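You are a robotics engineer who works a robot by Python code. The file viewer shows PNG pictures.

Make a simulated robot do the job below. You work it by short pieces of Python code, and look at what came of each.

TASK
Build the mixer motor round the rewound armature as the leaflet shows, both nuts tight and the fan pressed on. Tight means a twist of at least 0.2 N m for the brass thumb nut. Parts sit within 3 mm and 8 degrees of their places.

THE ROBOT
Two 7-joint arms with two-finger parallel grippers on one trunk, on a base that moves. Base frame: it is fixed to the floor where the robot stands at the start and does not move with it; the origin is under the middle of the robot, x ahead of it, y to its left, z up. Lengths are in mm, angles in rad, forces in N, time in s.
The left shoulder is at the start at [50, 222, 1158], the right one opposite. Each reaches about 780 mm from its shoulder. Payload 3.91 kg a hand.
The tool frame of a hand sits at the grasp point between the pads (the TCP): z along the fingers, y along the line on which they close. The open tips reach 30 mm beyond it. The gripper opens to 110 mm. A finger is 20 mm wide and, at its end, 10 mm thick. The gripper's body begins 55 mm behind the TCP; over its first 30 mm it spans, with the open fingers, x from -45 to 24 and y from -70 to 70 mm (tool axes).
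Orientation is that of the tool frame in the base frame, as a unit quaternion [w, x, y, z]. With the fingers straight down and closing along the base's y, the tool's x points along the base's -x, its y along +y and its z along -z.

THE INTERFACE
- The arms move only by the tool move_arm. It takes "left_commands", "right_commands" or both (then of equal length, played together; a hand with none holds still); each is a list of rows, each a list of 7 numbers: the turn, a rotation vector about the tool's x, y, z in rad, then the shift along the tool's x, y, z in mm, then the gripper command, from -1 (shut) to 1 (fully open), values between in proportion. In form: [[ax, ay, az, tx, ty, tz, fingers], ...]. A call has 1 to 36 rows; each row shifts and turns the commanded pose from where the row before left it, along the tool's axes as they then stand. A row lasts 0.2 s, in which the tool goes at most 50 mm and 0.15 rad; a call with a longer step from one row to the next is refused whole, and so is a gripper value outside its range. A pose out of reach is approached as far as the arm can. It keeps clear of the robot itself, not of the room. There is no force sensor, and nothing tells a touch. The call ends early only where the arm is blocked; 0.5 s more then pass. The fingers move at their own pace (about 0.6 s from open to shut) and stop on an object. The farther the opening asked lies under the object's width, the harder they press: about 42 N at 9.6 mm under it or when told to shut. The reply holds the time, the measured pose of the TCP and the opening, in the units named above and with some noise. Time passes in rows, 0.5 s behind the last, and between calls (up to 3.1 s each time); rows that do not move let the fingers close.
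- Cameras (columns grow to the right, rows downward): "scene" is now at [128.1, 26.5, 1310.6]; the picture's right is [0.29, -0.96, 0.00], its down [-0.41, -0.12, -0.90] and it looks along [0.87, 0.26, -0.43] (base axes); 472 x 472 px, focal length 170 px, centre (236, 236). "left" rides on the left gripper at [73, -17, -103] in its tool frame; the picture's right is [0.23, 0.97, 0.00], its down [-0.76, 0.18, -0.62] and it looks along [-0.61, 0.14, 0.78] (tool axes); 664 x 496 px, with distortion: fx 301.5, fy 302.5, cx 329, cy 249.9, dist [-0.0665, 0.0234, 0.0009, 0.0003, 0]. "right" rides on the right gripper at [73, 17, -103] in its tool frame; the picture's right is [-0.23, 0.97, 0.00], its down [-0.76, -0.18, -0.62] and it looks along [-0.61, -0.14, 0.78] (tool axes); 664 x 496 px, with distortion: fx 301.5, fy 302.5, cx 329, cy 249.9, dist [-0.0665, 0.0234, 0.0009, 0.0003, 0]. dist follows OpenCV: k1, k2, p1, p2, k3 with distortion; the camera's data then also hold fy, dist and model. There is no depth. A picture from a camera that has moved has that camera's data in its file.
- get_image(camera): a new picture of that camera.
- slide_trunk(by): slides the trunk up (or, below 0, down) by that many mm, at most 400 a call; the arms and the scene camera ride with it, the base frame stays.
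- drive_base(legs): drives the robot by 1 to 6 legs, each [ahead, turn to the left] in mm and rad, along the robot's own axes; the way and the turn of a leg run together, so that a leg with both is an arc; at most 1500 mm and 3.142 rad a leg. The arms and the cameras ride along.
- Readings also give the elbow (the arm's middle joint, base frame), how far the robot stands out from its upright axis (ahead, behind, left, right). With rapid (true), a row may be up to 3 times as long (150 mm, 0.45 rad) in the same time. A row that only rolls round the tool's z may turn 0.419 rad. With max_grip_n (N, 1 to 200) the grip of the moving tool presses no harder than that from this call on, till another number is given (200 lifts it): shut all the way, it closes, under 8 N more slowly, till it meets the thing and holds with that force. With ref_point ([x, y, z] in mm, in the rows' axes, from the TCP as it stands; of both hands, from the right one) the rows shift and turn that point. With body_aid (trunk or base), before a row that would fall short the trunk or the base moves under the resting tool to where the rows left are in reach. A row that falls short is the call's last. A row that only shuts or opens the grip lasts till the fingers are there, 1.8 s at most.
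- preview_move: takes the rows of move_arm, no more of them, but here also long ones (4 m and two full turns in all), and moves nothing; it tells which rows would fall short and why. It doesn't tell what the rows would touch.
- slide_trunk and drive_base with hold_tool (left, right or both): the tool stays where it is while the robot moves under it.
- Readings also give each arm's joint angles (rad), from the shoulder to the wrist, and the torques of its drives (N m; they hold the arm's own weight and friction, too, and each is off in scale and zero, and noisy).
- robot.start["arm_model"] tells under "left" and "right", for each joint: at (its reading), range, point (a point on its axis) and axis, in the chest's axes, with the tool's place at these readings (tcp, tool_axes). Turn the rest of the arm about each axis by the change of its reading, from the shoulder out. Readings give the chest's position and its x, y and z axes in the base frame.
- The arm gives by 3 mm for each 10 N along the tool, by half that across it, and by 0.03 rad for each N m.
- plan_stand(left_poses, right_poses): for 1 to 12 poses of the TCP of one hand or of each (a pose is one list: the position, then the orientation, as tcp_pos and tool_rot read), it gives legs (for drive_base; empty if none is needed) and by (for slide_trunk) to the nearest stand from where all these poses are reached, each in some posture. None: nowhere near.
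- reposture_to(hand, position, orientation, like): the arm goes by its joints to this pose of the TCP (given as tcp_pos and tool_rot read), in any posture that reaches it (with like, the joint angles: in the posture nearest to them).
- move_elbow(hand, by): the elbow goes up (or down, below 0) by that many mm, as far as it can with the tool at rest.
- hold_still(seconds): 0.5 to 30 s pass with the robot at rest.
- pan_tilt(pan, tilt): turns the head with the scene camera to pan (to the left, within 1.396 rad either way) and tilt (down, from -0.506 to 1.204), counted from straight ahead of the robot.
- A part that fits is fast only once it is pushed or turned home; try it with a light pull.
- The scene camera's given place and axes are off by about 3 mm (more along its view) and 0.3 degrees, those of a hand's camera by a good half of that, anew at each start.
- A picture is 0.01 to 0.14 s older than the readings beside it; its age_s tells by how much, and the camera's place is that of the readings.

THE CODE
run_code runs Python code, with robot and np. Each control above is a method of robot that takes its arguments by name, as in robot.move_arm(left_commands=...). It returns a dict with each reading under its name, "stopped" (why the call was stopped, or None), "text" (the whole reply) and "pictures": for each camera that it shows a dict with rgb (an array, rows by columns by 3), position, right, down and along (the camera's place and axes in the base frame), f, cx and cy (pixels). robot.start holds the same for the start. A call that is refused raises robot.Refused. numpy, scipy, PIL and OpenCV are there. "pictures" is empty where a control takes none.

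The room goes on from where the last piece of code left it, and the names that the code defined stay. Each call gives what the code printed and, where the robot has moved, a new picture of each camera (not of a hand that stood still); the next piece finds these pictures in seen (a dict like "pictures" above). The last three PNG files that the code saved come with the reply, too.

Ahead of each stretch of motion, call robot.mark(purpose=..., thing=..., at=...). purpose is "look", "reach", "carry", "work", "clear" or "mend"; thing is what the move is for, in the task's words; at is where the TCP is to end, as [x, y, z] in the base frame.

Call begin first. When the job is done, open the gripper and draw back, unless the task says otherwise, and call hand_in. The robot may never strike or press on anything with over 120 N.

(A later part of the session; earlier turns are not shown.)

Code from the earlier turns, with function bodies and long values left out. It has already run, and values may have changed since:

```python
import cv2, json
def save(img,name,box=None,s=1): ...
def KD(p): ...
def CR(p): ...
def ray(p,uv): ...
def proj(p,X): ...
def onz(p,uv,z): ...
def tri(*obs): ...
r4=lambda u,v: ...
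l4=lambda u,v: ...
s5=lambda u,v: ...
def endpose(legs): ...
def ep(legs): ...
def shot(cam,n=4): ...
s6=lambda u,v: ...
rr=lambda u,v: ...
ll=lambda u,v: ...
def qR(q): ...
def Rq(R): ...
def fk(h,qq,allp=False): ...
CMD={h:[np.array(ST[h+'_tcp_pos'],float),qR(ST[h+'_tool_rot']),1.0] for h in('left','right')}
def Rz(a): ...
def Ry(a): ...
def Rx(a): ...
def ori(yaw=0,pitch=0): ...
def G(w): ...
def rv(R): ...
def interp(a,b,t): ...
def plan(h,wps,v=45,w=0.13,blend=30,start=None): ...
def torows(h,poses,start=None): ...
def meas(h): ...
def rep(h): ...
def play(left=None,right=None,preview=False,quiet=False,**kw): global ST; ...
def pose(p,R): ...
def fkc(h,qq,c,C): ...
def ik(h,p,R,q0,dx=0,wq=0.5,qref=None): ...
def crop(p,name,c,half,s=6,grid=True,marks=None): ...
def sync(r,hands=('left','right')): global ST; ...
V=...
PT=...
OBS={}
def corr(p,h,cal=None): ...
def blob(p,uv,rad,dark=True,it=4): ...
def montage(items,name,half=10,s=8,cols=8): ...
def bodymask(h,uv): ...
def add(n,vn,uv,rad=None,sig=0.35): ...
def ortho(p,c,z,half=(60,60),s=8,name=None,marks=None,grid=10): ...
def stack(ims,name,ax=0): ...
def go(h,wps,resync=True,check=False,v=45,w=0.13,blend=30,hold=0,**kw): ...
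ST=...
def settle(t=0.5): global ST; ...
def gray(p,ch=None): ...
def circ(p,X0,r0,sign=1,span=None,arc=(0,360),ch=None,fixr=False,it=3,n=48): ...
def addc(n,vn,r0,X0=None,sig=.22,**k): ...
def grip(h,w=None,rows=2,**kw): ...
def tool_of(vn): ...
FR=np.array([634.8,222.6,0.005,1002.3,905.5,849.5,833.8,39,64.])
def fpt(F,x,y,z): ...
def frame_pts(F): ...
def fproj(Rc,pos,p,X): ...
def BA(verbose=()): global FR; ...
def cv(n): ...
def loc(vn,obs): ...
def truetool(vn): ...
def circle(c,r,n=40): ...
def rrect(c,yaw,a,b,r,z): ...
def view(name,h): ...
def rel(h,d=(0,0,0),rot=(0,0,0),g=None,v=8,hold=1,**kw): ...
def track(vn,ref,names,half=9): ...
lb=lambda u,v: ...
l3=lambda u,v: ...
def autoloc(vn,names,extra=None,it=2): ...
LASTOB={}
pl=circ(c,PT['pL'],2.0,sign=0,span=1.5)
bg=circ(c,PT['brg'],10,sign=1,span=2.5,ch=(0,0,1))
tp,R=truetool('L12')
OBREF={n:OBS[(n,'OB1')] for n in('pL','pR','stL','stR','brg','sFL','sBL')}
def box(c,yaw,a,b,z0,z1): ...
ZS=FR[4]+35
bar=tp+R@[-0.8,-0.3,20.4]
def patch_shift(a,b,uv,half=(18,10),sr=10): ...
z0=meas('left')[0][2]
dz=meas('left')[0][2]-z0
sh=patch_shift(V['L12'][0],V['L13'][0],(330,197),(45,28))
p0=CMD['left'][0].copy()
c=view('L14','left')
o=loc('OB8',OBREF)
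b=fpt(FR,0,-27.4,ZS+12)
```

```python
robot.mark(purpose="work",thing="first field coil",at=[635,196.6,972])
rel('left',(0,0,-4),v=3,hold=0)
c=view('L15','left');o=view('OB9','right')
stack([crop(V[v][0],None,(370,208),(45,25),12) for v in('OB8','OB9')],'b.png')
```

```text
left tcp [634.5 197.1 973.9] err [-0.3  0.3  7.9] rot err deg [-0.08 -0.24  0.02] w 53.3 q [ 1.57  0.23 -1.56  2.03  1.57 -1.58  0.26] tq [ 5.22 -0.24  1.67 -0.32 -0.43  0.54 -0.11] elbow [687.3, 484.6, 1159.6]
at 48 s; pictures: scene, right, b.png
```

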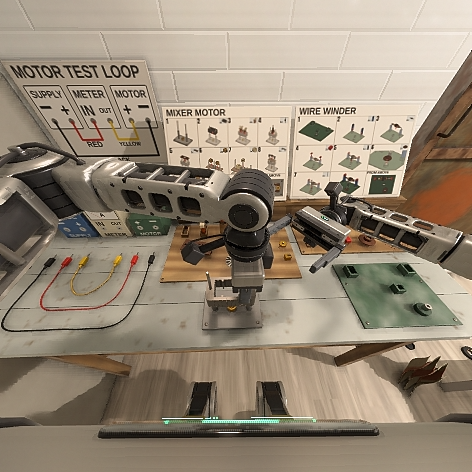

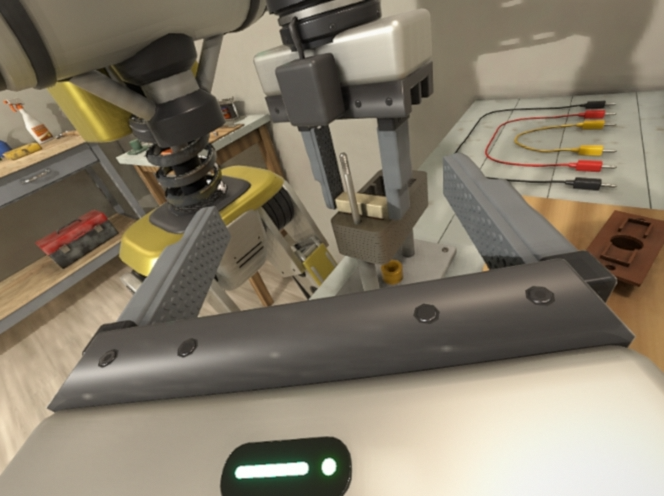

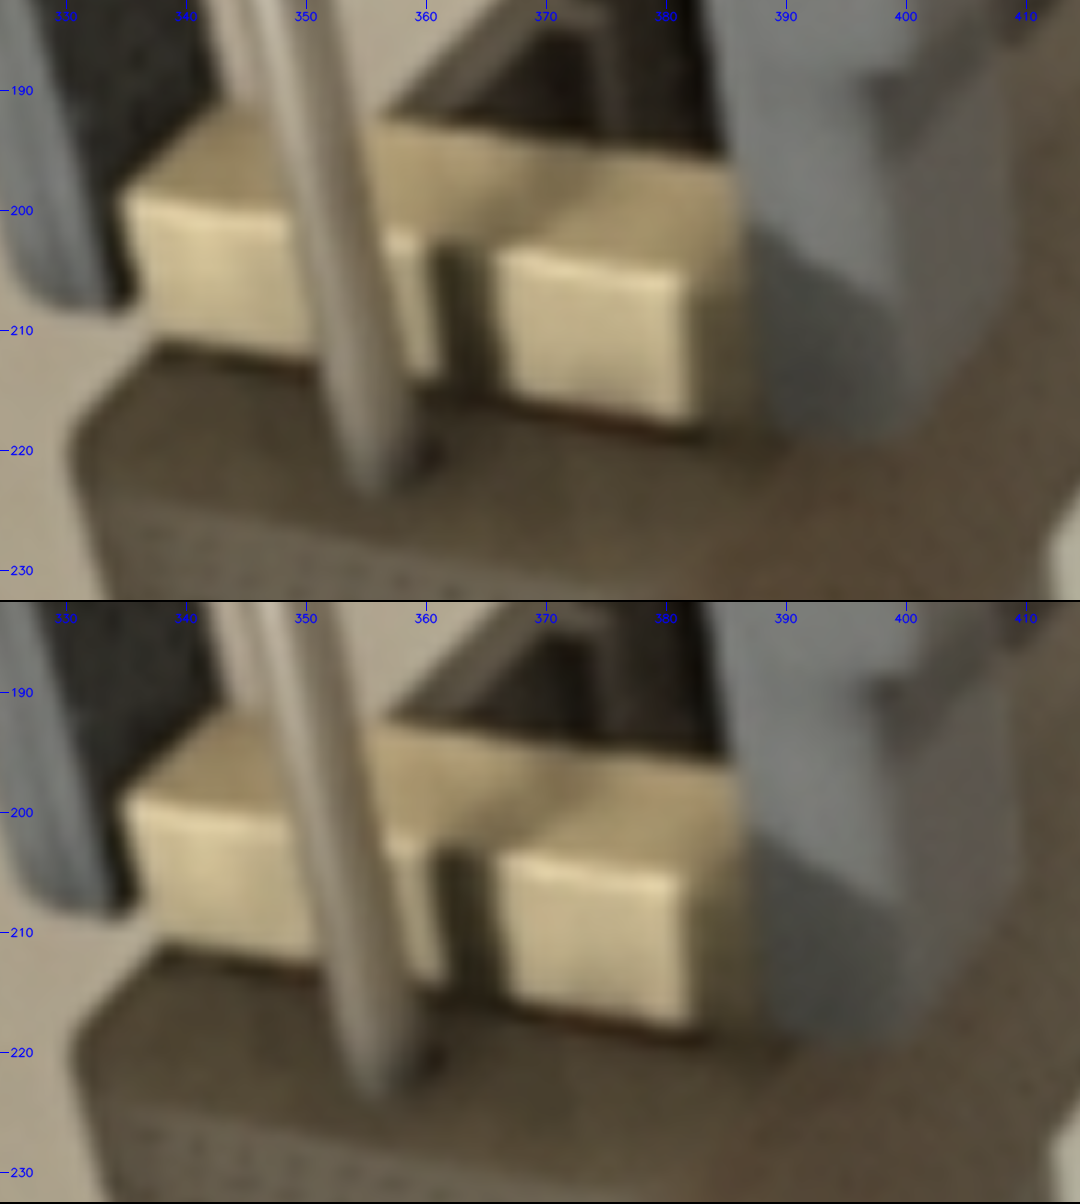

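```python
def release(h,w,up=0,rows=2):
    p0,R0,g0=CMD[h]
    ps=([[p0+[0,0,up],R0,g0]] if up else [])+[[p0+[0,0,up],R0,G(w)]]*rows
    return ps
def go2(h,pre,wps,shift=None,v=45,w=.13,blend=30,hold=1,check=True,**kw):
    "rows 'pre' (commanded frame) and then a path to absolute waypoints"
    ps=pre+plan(h,wps,v=v,w=w,blend=blend,start=pre[-1] if pre else None);ps+= [ps[-1]]*hold
    if check:
        t=robot.preview_move(**{h+'_commands':torows(h,ps[:36])})['text']
        if 'every row' not in t: raise Exception(t)
    return play(**{h:ps},**kw)
robot.mark(purpose="clear",thing="first field coil",at=[635,197,1050])
play(left=release('left',66,7,1),quiet=True)
robot.mark(purpose="reach",thing="second field coil",at=[922.6,325,909.5])
go('left',[dict(p=[634.6,197,1062],b=22,v=35),dict(p=[790,300,1060],b=70),dict(p=[922.4,325.2,1010],R=ori(-89.7),b=30),dict(p=[922.4,325.2,935],v=25)],check=True,hold=1)
c=view('L16','left');o=view('OB10','right')
ortho(c,[922,310],890,(42,65),8,'a.png',marks=[[922.4,324.9]]);
```

```text
left tcp [920.4 325.5 933.5] err [-2.   0.3 -1.5] rot err deg [0.   0.   0.02] w 66.1 q [ 1.49  0.26 -1.54  0.92  1.5  -1.52 -0.89] tq [14.03  0.67  4.51  0.97 -0.23  0.19  0.01] elbow [682.2, 493.0, 1141.3]
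at 52 s; pictures: scene, right, left, a.png
```

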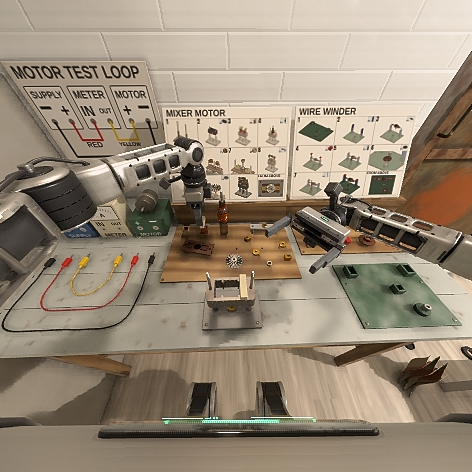

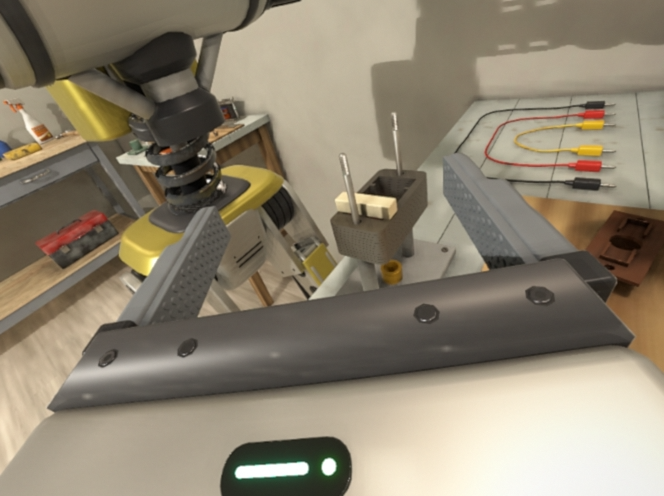

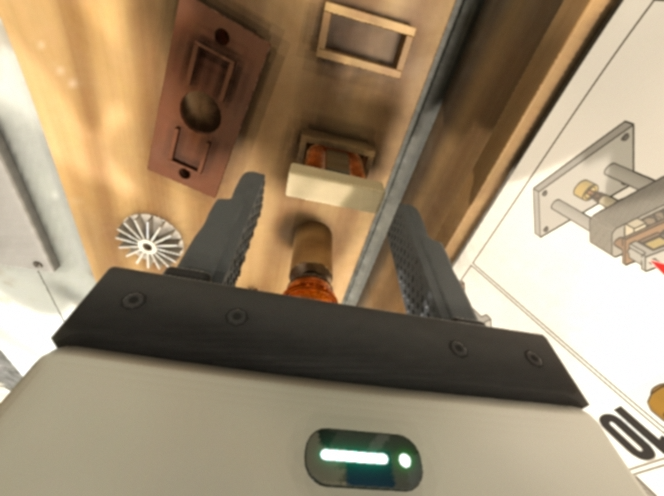

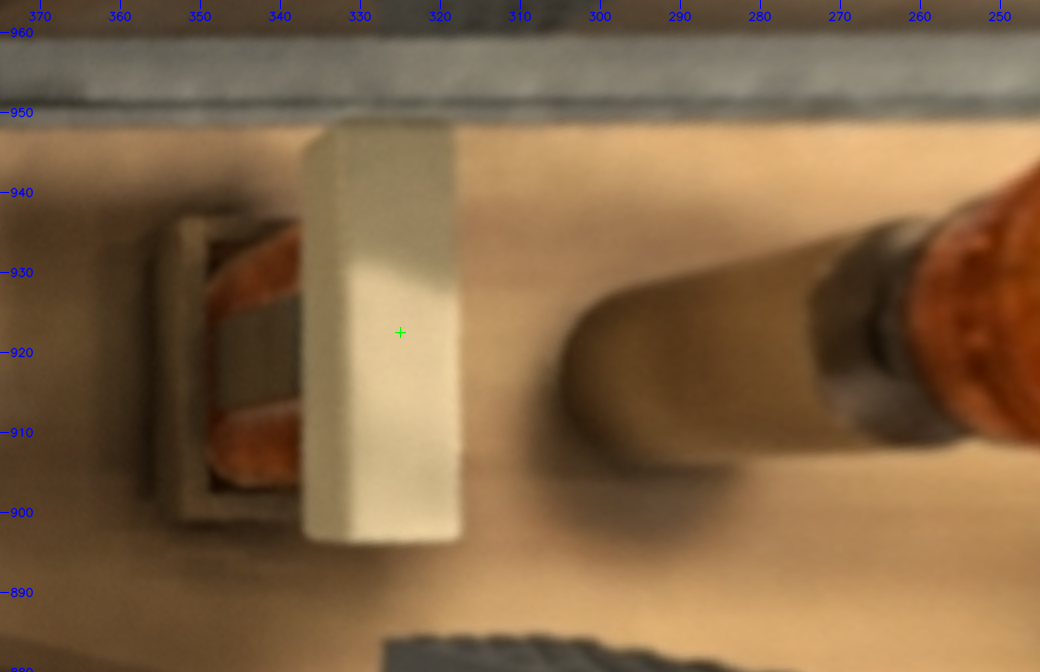

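```python
rel('left',(2.3,-0.5,-23.5),v=12,hold=0,quiet=True)
grip('left',rows=2)
c=view('L17','left')
im=ortho(c,[922,320],890,(35,30),10,'a.png',marks=[meas('left')[0]]);
if 52<ST['left_width']<55:
    robot.mark(purpose="carry",thing="second field coil",at=[635,252,972])
    p=meas('left')[0]
    go('left',[dict(p=p+[0,0,50],v=22,b=20),dict(p=[780,270,1048],b=70),dict(p=[660,240,1046],b=12),dict(p=[634.8,252.2,1040],v=20,b=4),dict(p=[634.8,252.2,1029],R=ori(-89.7),v=10)],check=True,hold=2)
    c=view('L18','left');o=view('OB11','right')
```

```text
left tcp [923.9 324.7 909.9] err [-0.8  0.  -1.6] rot err deg [0.   0.   0.02] w 53.5 q [ 1.45  0.23 -1.55  0.86  1.48 -1.49 -0.91] tq [14.41  0.06  4.41  0.87 -0.19  0.13 -0.07] elbow [684.3, 483.2, 1126.5]
left tcp [ 635.5  253.3 1030.1] err [0.7 1.1 1.1] rot err deg [0.   0.   0.02] w 53.5 q [ 1.62  0.42 -1.42  2.16  1.71 -1.69  0.21] tq [ 9.4   0.63  5.49 -0.57 -0.19  0.13 -0.08] elbow [673.5, 538.5, 1182.5]
at 56 s; pictures: scene, right, left, a.png
```

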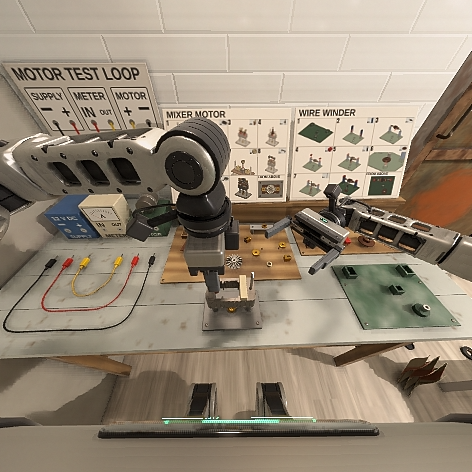

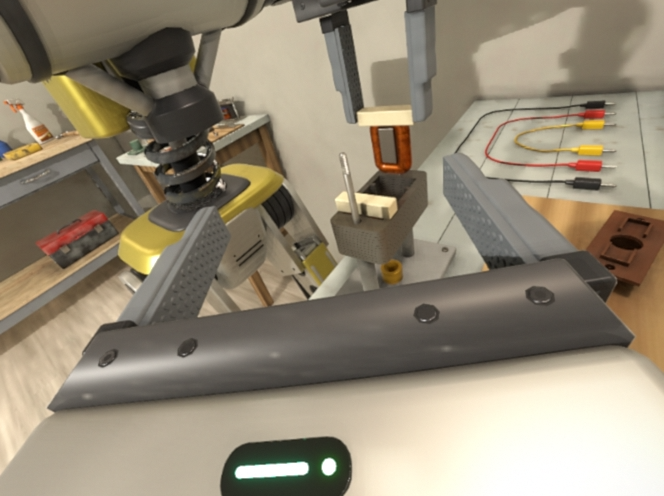

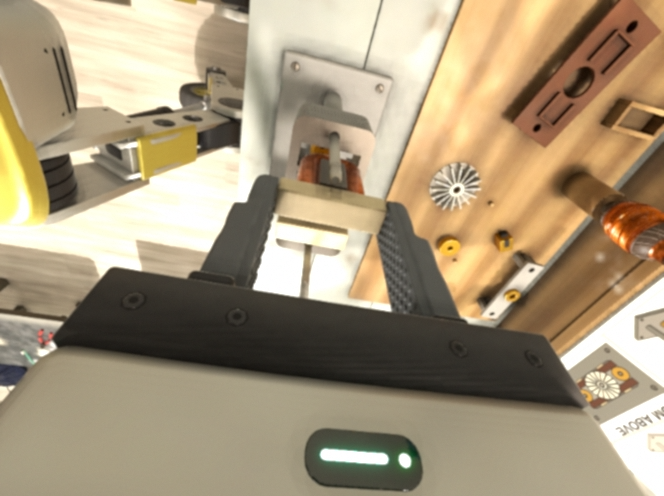

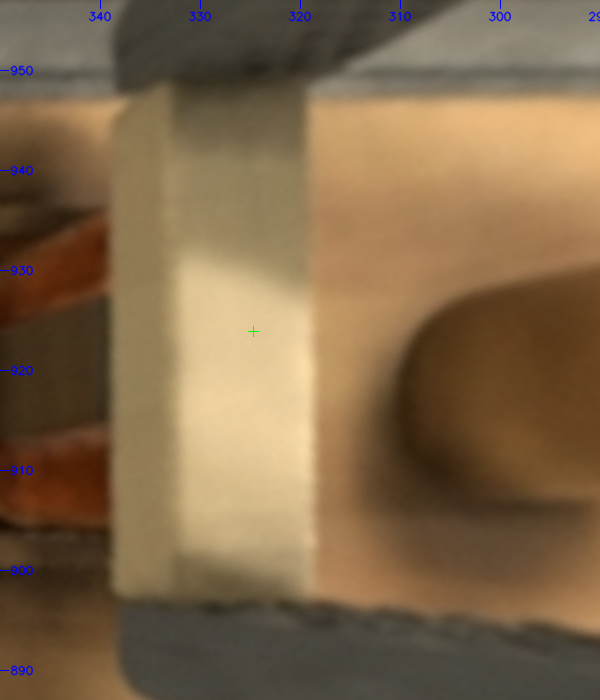

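```python
c=autoloc('L18',['fan','PR','PL','brL','brR','nut1'])
ob=track('L18','L6',['sFL','sBL'],6);c=loc('L18',{**LASTOB['L18'],**ob})
tp,R=truetool('L18');print(tp)
o=loc('OB11',OBREF)
ZS=940.3
bar=tp+R@[0,-0.3,21.5];print('bar top centre',bar,'slot',fpt(FR,0,28.4,ZS))
mk=lambda cam:[proj(cam,x) for x in box(bar,FR[2],26.7,7,bar[2],bar[2]-12)]
crop(c,'a.png',(332,170),(75,70),7,marks=mk(c)+[proj(c,box(fpt(FR,0,28.4,0),FR[2],20.25,7.6,ZS,ZS)[0])])
crop(o,'b.png',(388,145),(48,48),11,marks=mk(o)+[proj(o,rrect(bar,FR[2],19,6.5,6,bar[2]-z)) for z in(20,52)]+[proj(o,box(fpt(FR,0,28.4,0),FR[2],20.25,7.6,ZS,ZS)[0])]);
```

```text
loc L18 [ 0.26  0.53 -0.54  0.17  0.62  2.28] res {'fan': [-0.1, 0.2], 'PR': [0.1, 0.1], 'PL': [0.1, -0.0], 'brL': [0.0, -0.0], 'brR': [-0.1, -0.0], 'nut1': [-0.1, 0.0]}
loc L18 [ 0.11  0.83 -0.59  0.47  0.87  1.64] res {'fan': [-0.1, 0.1], 'PR': [0.1, 0.0], 'PL': [0.1, 0.0], 'brL': [-0.0, -0.1], 'brR': [-0.1, -0.0], 'nut1': [-0.0, -0.0], 'sFL': [-0.0, 0.1], 'sBL': [-0.1, 0.1]}
[ 635.78  253.12 1031.04]
loc OB11 [-0.19  0.05  0.13 -0.29  0.57 -0.14] res {'pL': [0.1, 0.1], 'pR': [-0.2, 0.0], 'stL': [0.2, 0.2], 'stR': [0.0, -0.4], 'brg': [-0.1, -0.0], 'sFL': [0.3, 0.1], 'sBL': [0.1, -0.2]}
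bar top centre [ 635.47  253.15 1009.54] slot [634.45 251.79 940.3 ]
a.png origin 257 100 scale 7
b.png origin 340 97 scale 11
at 56 s; pictures: a.png, b.png
```

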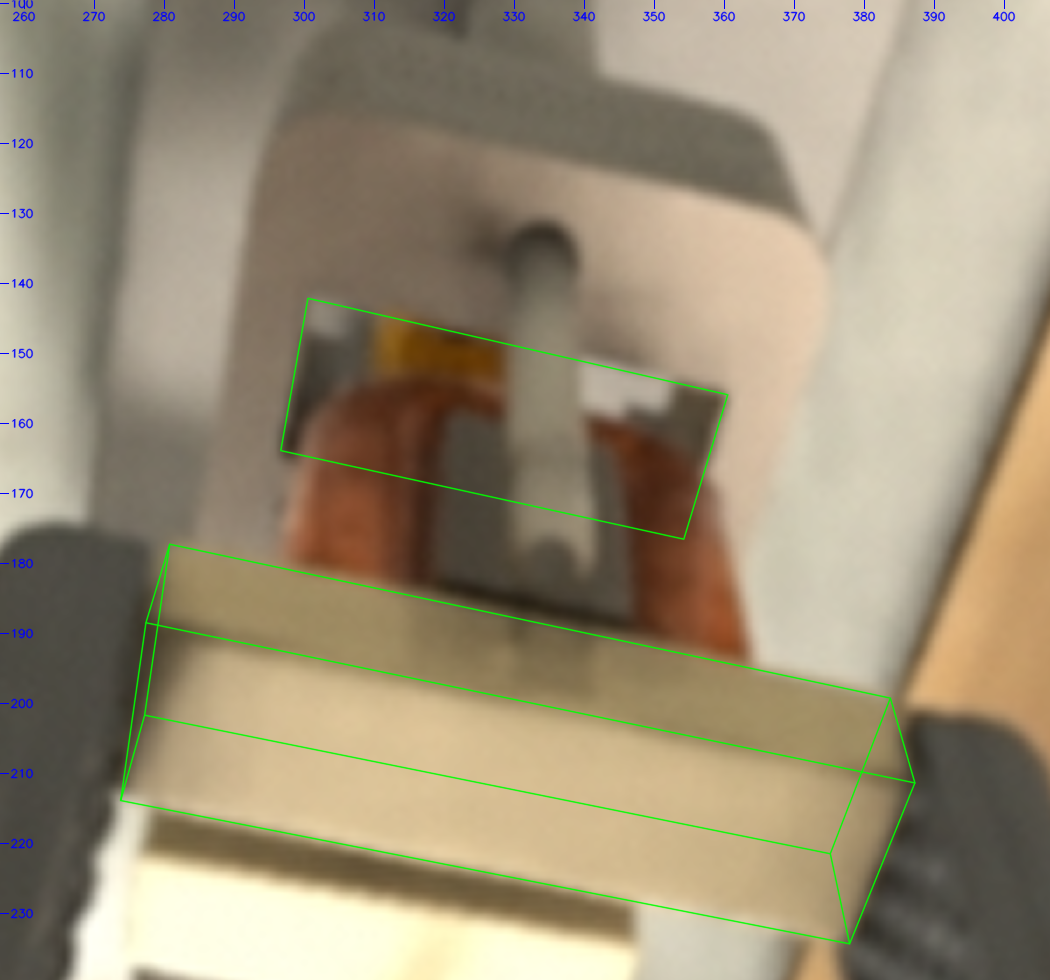

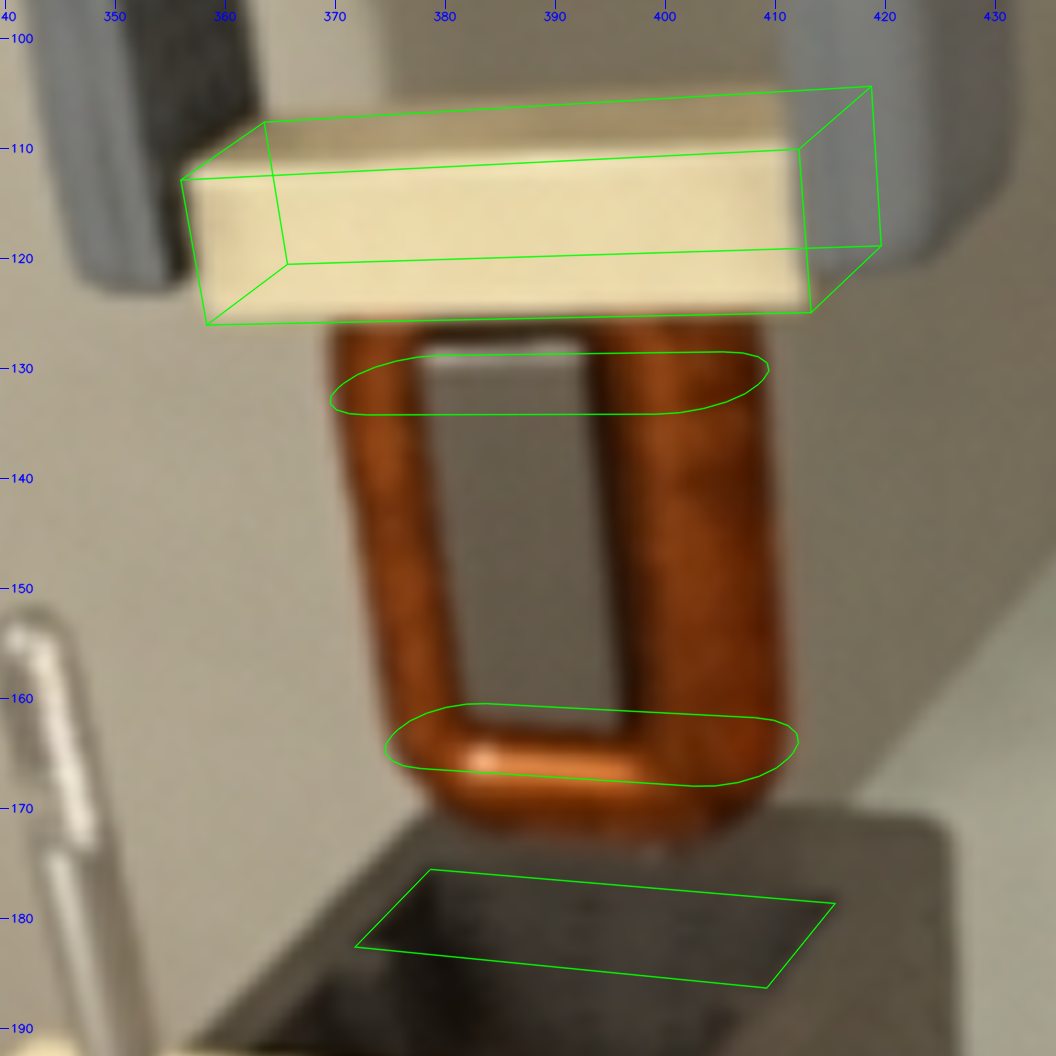

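```python
p0=CMD['left'][0].copy();z0=meas('left')[0][2]
go('left',[dict(p=p0+[-0.8,-1.1,-4],v=4,b=1),dict(p=p0+[-0.8,-1.1,-18],v=6)],resync=False,hold=0)
c=view('L19','left');dz=meas('left')[0][2]-z0;sh=patch_shift(V['L18'][0],V['L19'][0],(300,187),(25,12));print(dz,sh)
if dz<-15.5 and abs(sh[0])<=1 and abs(sh[1])<=1:
    p0=CMD['left'][0].copy()
    go('left',[dict(p=p0+[0,0,-34],v=12,b=2),dict(p=p0+[0,0,-44.5],v=4)],resync=False,hold=0)
    c=view('L20','left');o=view('OB12','right');o=loc('OB12',OBREF)
    crop(o,'b.png',(385,190),(60,45),9,marks=[proj(o,x) for s in(28.4,-27.4) for x in box(fpt(FR,0,s,0),FR[2],26.7,7,ZS+12.4,ZS+.4)]);
```

```text
left tcp [ 635.   251.1 1012.4] err [1.  0.  1.4] rot err deg [0.16 0.   0.02] w 53.5 q [ 1.59  0.41 -1.46  2.16  1.65 -1.67  0.21] tq [ 9.3  -0.01  5.42  0.1  -0.19  0.16 -0.05] elbow [674.6, 538.2, 1171.6]
-17.699999999999932 (np.int64(-1), np.int64(0), 0.97)
left tcp [634.3 251.1 973.4] err [0.3 0.  6.9] rot err deg [0.08 0.08 0.02] w 53.5 q [ 1.53  0.41 -1.51  2.17  1.56 -1.63  0.21] tq [ 5.12 -0.05  1.89 -0.1  -0.55  0.82 -0.09] elbow [671.6, 535.0, 1145.8]
loc OB12 [ 0.06  0.07  0.24  0.01 -0.14  0.67] res {'pL': [0.2, 0.0], 'pR': [-0.0, 0.1], 'stL': [0.2, 0.2], 'stR': [-0.0, -0.3], 'brg': [-0.3, -0.0], 'sFL': [0.1, 0.0], 'sBL': [-0.1, -0.1]}
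b.png origin 325 145 scale 9
at 59 s; pictures: scene, right, left, b.png
```

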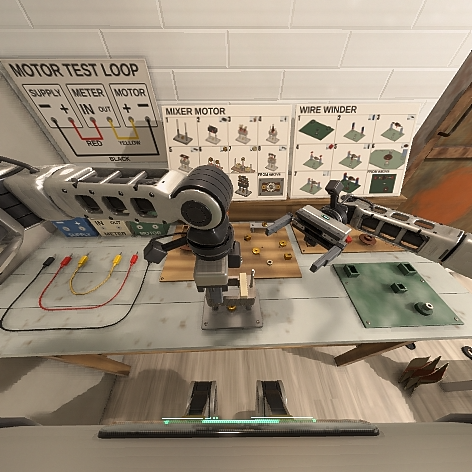

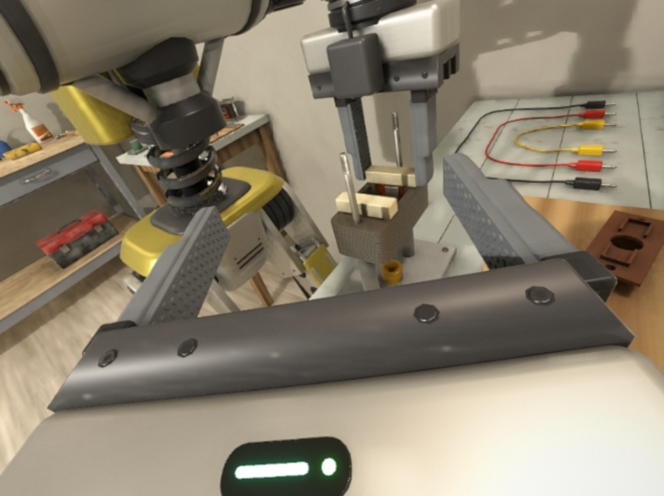

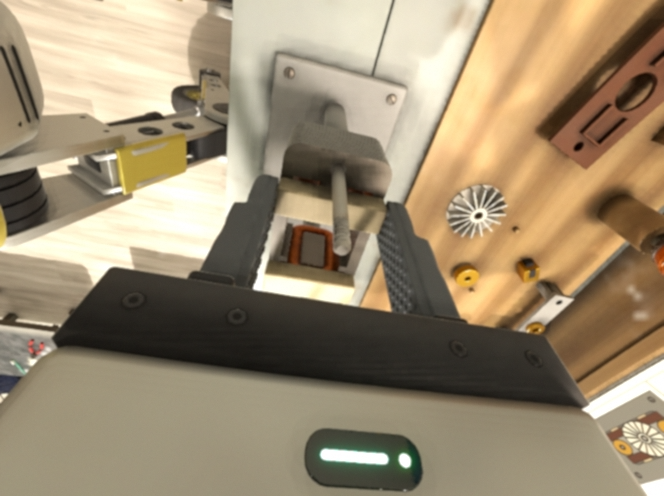

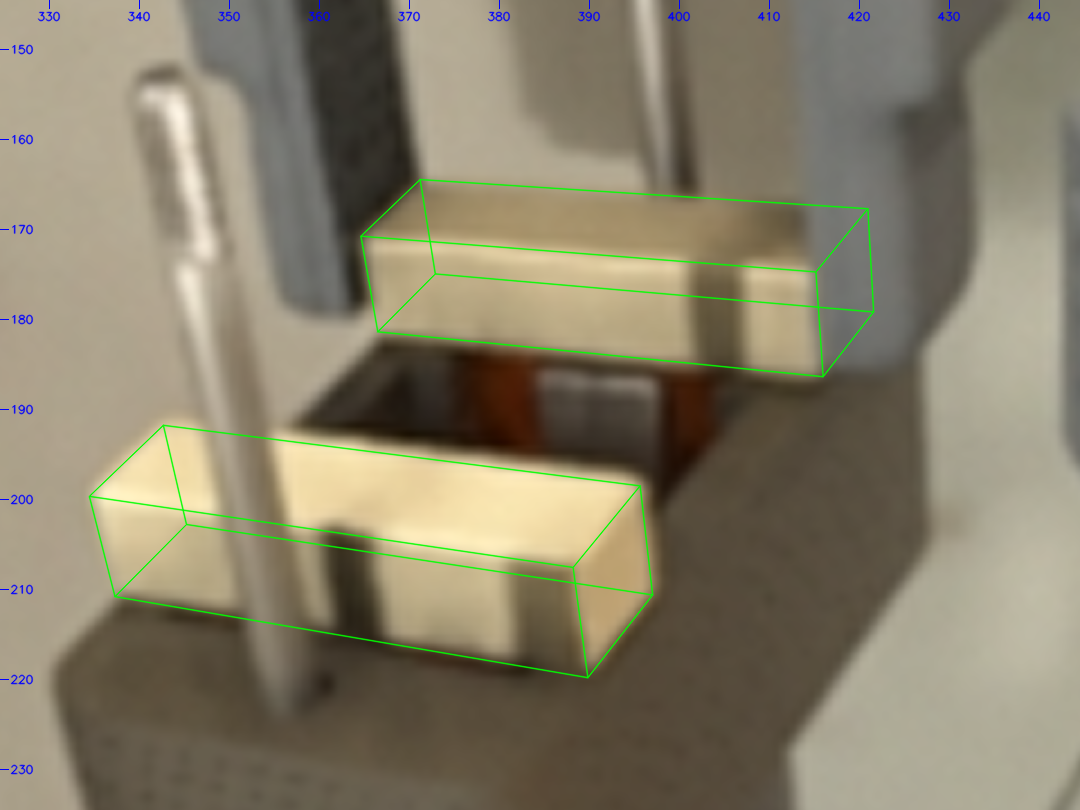

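```python
top=tri((cv('LB'),lb(289,1068)),(cv('R1'),rr(829,1062)),(cv('L1'),ll(60,1075)));print('shaft top',top)
com=tri((cv('LB'),lb(262,832)),(cv('R1'),rr(795,1000)),(cv('L1'),ll(143,1003)));print('comm top',com)
ax=com[0].copy()
prof=[(3.3,998.5),(3.3,975),(11,ax[2]),(11,ax[2]-16),(17.5,925),(17.5,895),(13,878),(13,829)]
def rings(cam,ax,prof): return [proj(cam,circle([ax[0],ax[1],z],r)) for r,z in prof]
ims=[]
for v,h in(('LB',(45,95)),('L2',(70,60)),('L3',(70,70))):
    cam=cv(v);ims.append(crop(cam,None,proj(cam,[ax[0],ax[1],925]),h,5,marks=rings(cam,ax,prof)))
stack(ims,'a.png',1)
```

```text
shaft top (array([ 924.19,  250.14, 1003.94]), array([1.58, 0.74, 0.85]))
comm top (array([923.06, 249.39, 971.06]), array([0.84, 0.81, 0.23]))
at 59 s; pictures: a.png
```

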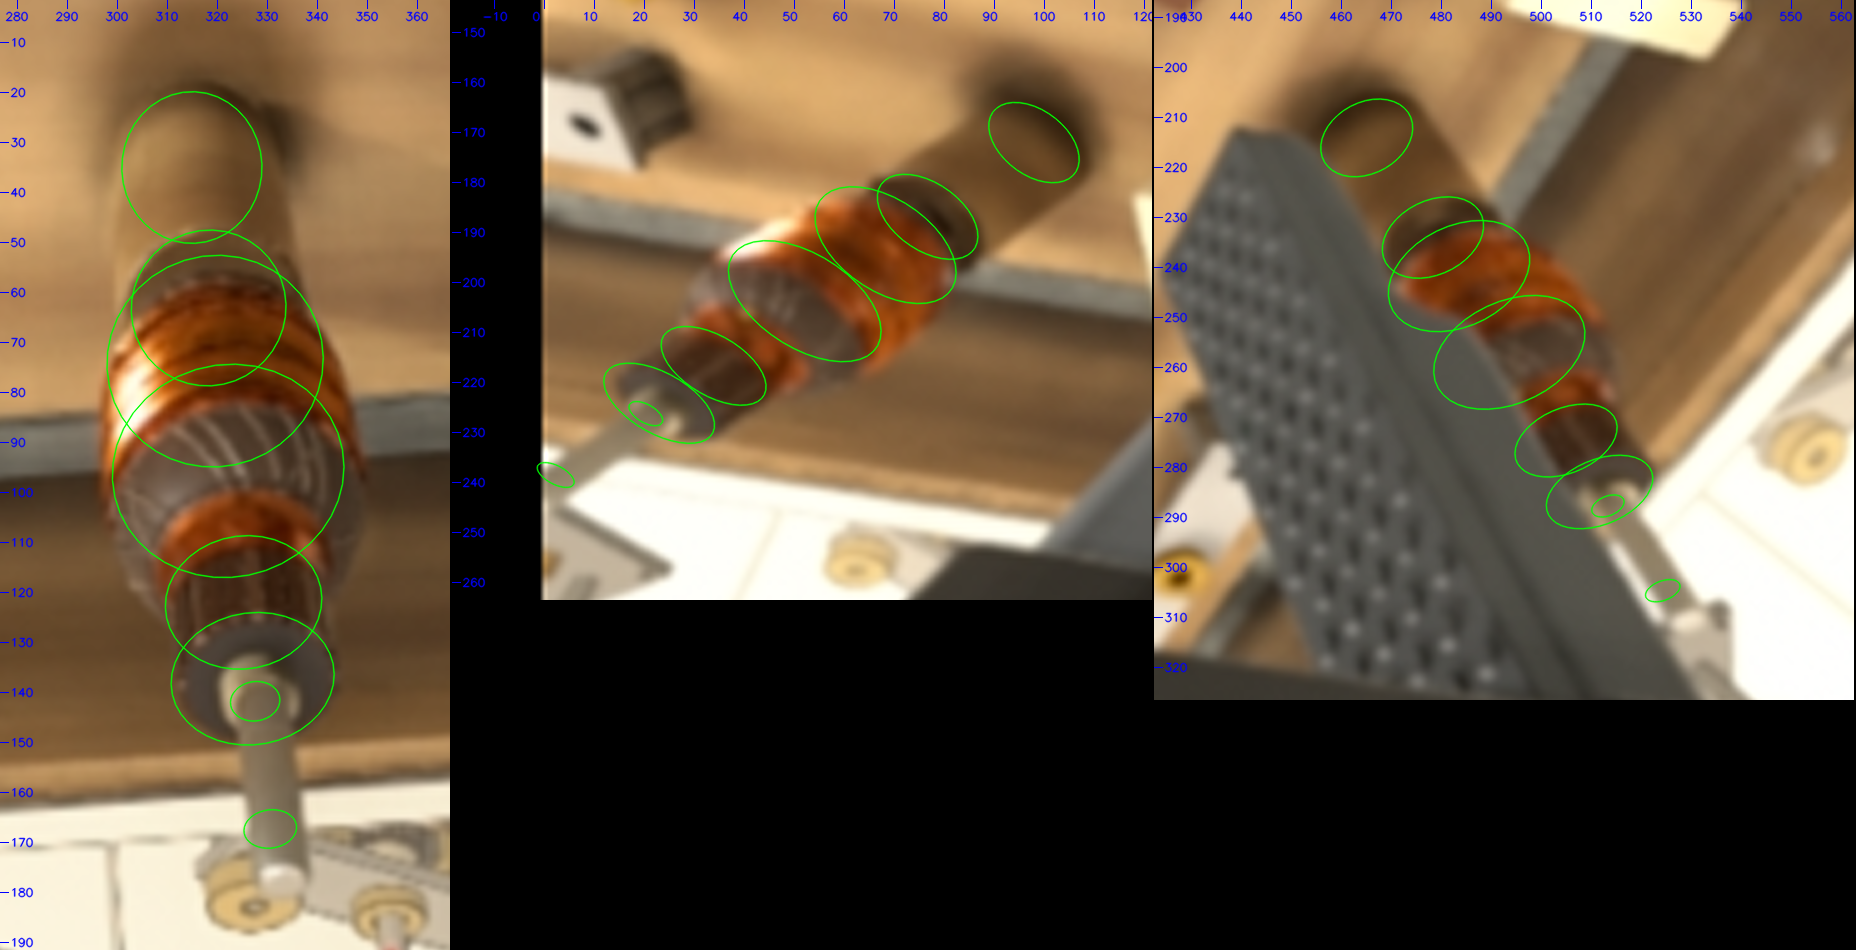

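```python
robot.mark(purpose="clear",thing="second field coil",at=[635,251,1060])
play(left=release('left',66,6,1),quiet=True)
robot.mark(purpose="reach",thing="armature",at=[923,249.5,988])
go('left',[dict(p=[634.6,251,1066],b=22,v=35),dict(p=[800,250,1078],b=70),dict(p=[923,249.6,1066],R=ori(-89.7),g=G(44),b=12),dict(p=[923,249.6,1022],v=20)],check=True,hold=1)
c=view('L21','left');o=view('OB13','right')
prof=[(3.5,1005),(10.5,971),(10.5,956),(18.5,925),(13,878),(13,829)]
crop(c,'a.png',(325,185),(75,95),6,marks=rings(c,ax,prof));
```

```text
left tcp [ 923.6  249.9 1023.2] err [0.6 0.3 1.2] rot err deg [-0.16 -0.16 -0.3 ] w 44.3 q [ 1.64  0.   -1.48  0.66  1.54 -1.68 -0.89] tq [14.46  0.28  3.46  0.88 -0.16  0.14 -0.01] elbow [691.5, 413.8, 1184.7]
a.png origin 250 90 scale 6
at 63 s; pictures: scene, right, left, a.png
```

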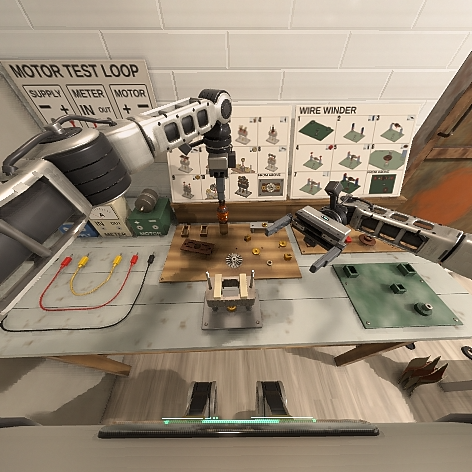

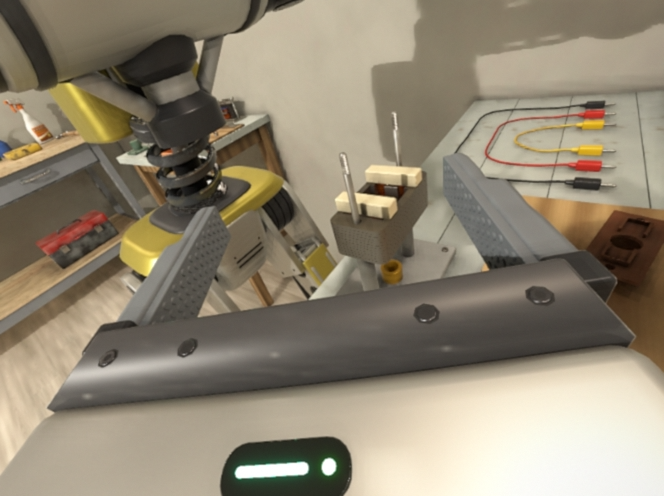

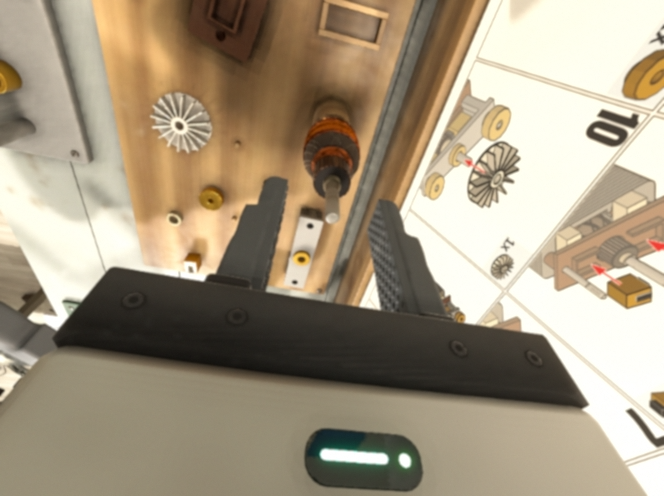

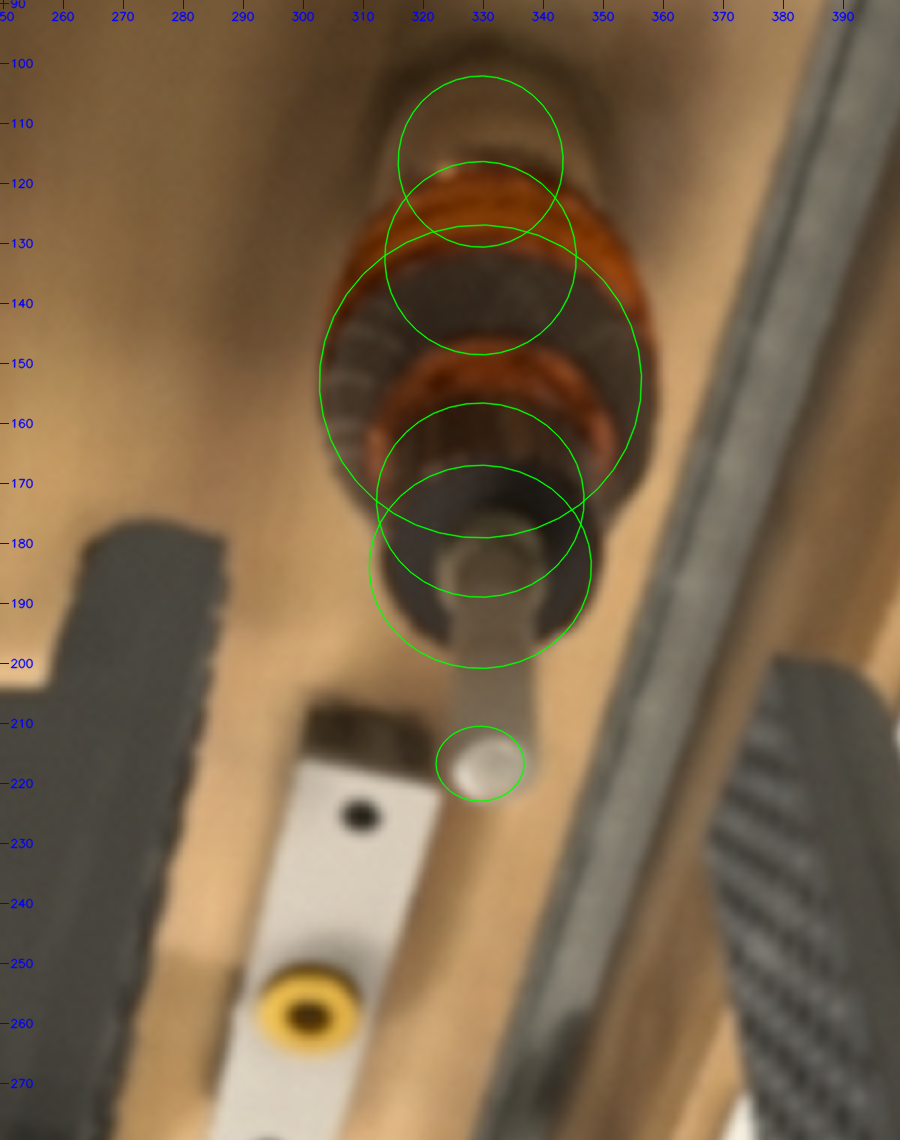

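```python
c=autoloc('L21',['fan','PR','brL','brR','nut1'])
tp,R=truetool('L21');print('true',tp,np.degrees(rv(R@ori(-89.7).T)))
top=tri((cv('LB'),lb(289,1068)),(c,(331.4,217.3)));print('shaft top',top)
com=tri((cv('LB'),lb(262,832)),(c,(331.4,183.3)));print('comm top',com)
tgt=np.array([(top[0][0]+com[0][0])/2,(top[0][1]+com[0][1])/2,com[0][2]+17.5]);print(tgt)
if np.linalg.norm((tgt-tp)[:2])<3:
    rel('left',tgt-tp,-np.degrees(rv(R@ori(-89.7).T)),v=14,hold=0,g=G(32))
    grip('left',rows=2)
    c=view('L22','left');c=autoloc('L22',['fan','PR','brL','nut1']);print(truetool('L22')[0])
    crop(c,'a.png',(325,200),(75,95),6,marks=rings(c,tgt,prof));
```

```text
loc L21 [ 0.17  0.08 -0.01 -0.69 -0.12  0.73] res {'fan': [0.2, 0.1], 'PR': [0.0, -0.2], 'brL': [0.1, -0.0], 'brR': [-0.1, 0.1], 'nut1': [-0.3, -0.1]}
true [ 923.78  249.81 1023.32] [-0.13 -0.08 -0.16]
shaft top (array([ 923.97,  250.05, 1006.34]), array([0.03, 0.03]))
comm top (array([924.09, 250.12, 970.48]), array([0.15, 0.15]))
[924.03 250.09 987.98]
left tcp [923.3 248.6 987.1] err [ 0.05 -1.28  0.43] rot err deg [-0.22 -0.    0.03] w 32.0 q [ 1.58  0.01 -1.51  0.67  1.54 -1.62 -0.88] tq [14.4  -0.3   4.08  0.14 -0.21  0.1  -0.06] elbow [687.8, 414.6, 1163.9]
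left tcp [923.4 248.5 987. ] err [ 0.15 -1.38  0.33] rot err deg [-0.3  -0.08 -0.46] w 21.2 q [ 1.58  0.01 -1.51  0.67  1.53 -1.62 -0.89] tq [14.79  0.28  3.5   0.66 -0.18  0.12 -0.06] elbow [687.8, 414.6, 1163.9]
loc L22 [ 0.74  0.07  0.25 -1.03  1.21  1.41] res {'fan': [0.2, 0.2], 'PR': [0.1, -0.2], 'brL': [-0.5, 0.1], 'nut1': [-0.3, 0.0]}
[924.36 248.4  986.92]
a.png origin 250 105 scale 6
at 65 s; pictures: scene, left, a.png
```

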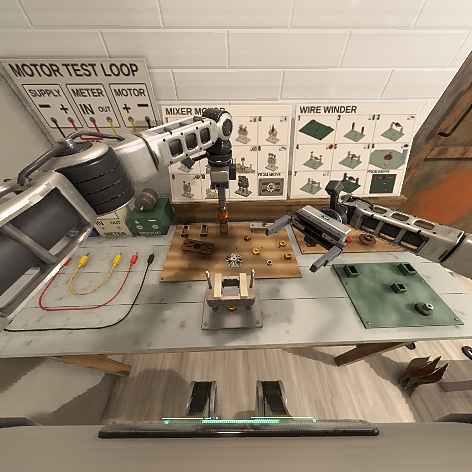

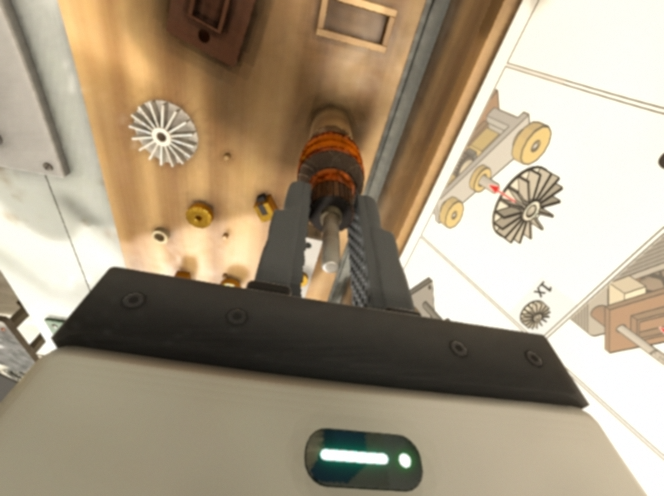

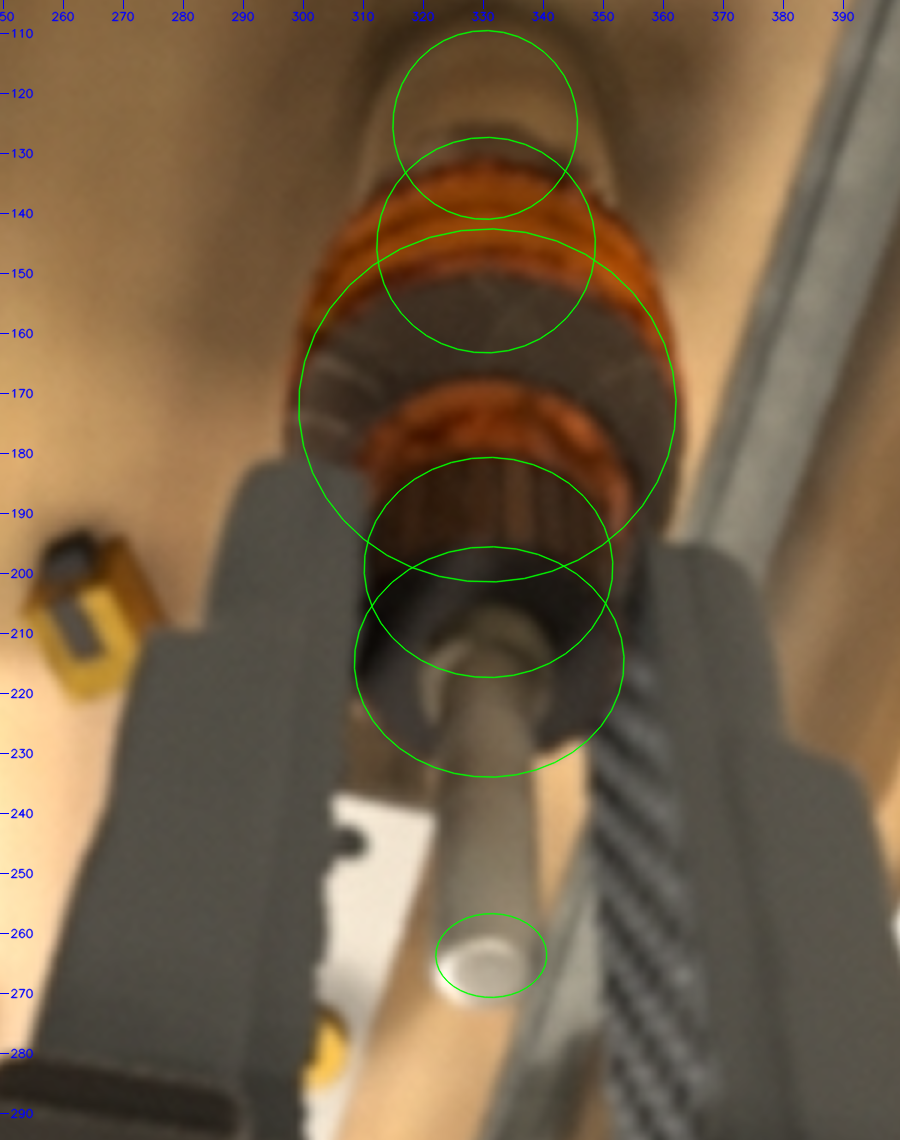

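```python
tp22,R22=truetool('L22');ARM_T=R22.T@(np.array([tgt[0],tgt[1],970.5])-tp22);ARM_D=R22.T@[0,0,-1];print(ARM_T,ARM_D)
robot.mark(purpose="carry",thing="armature",at=[635,222,990])
p,Rm=meas('left')
go('left',[dict(p=p+[0,0.5,82],v=18,b=14),dict(p=[850,232,1124],b=40),dict(p=[700,222.2,1128],b=30),dict(p=[634.6,222.2,1126],R=Rz(np.radians(0.5))@Rm,v=28,b=5),dict(p=[634.6,222.2,1108],v=10)],check=True,hold=2,v=40)
c=view('L23','left');o=view('OB14','right')
crop(o,'b.png',(370,105),(65,105),6);
```

```text
[ 1.72 -0.34 16.42] [ 0. -0.  1.]
left tcp [ 634.2  221.9 1109.3] err [-0.4 -0.3  1.3] rot err deg [-0.    0.16 -0.01] w 21.2 q [ 1.89  0.31 -1.38  1.98  1.97 -1.7   0.19] tq [ 9.73  1.8   6.24 -1.95 -0.2   0.2  -0.07] elbow [665.1, 506.3, 1252.4]
b.png origin 305 0 scale 6
at 69 s; pictures: scene, left, b.png
```

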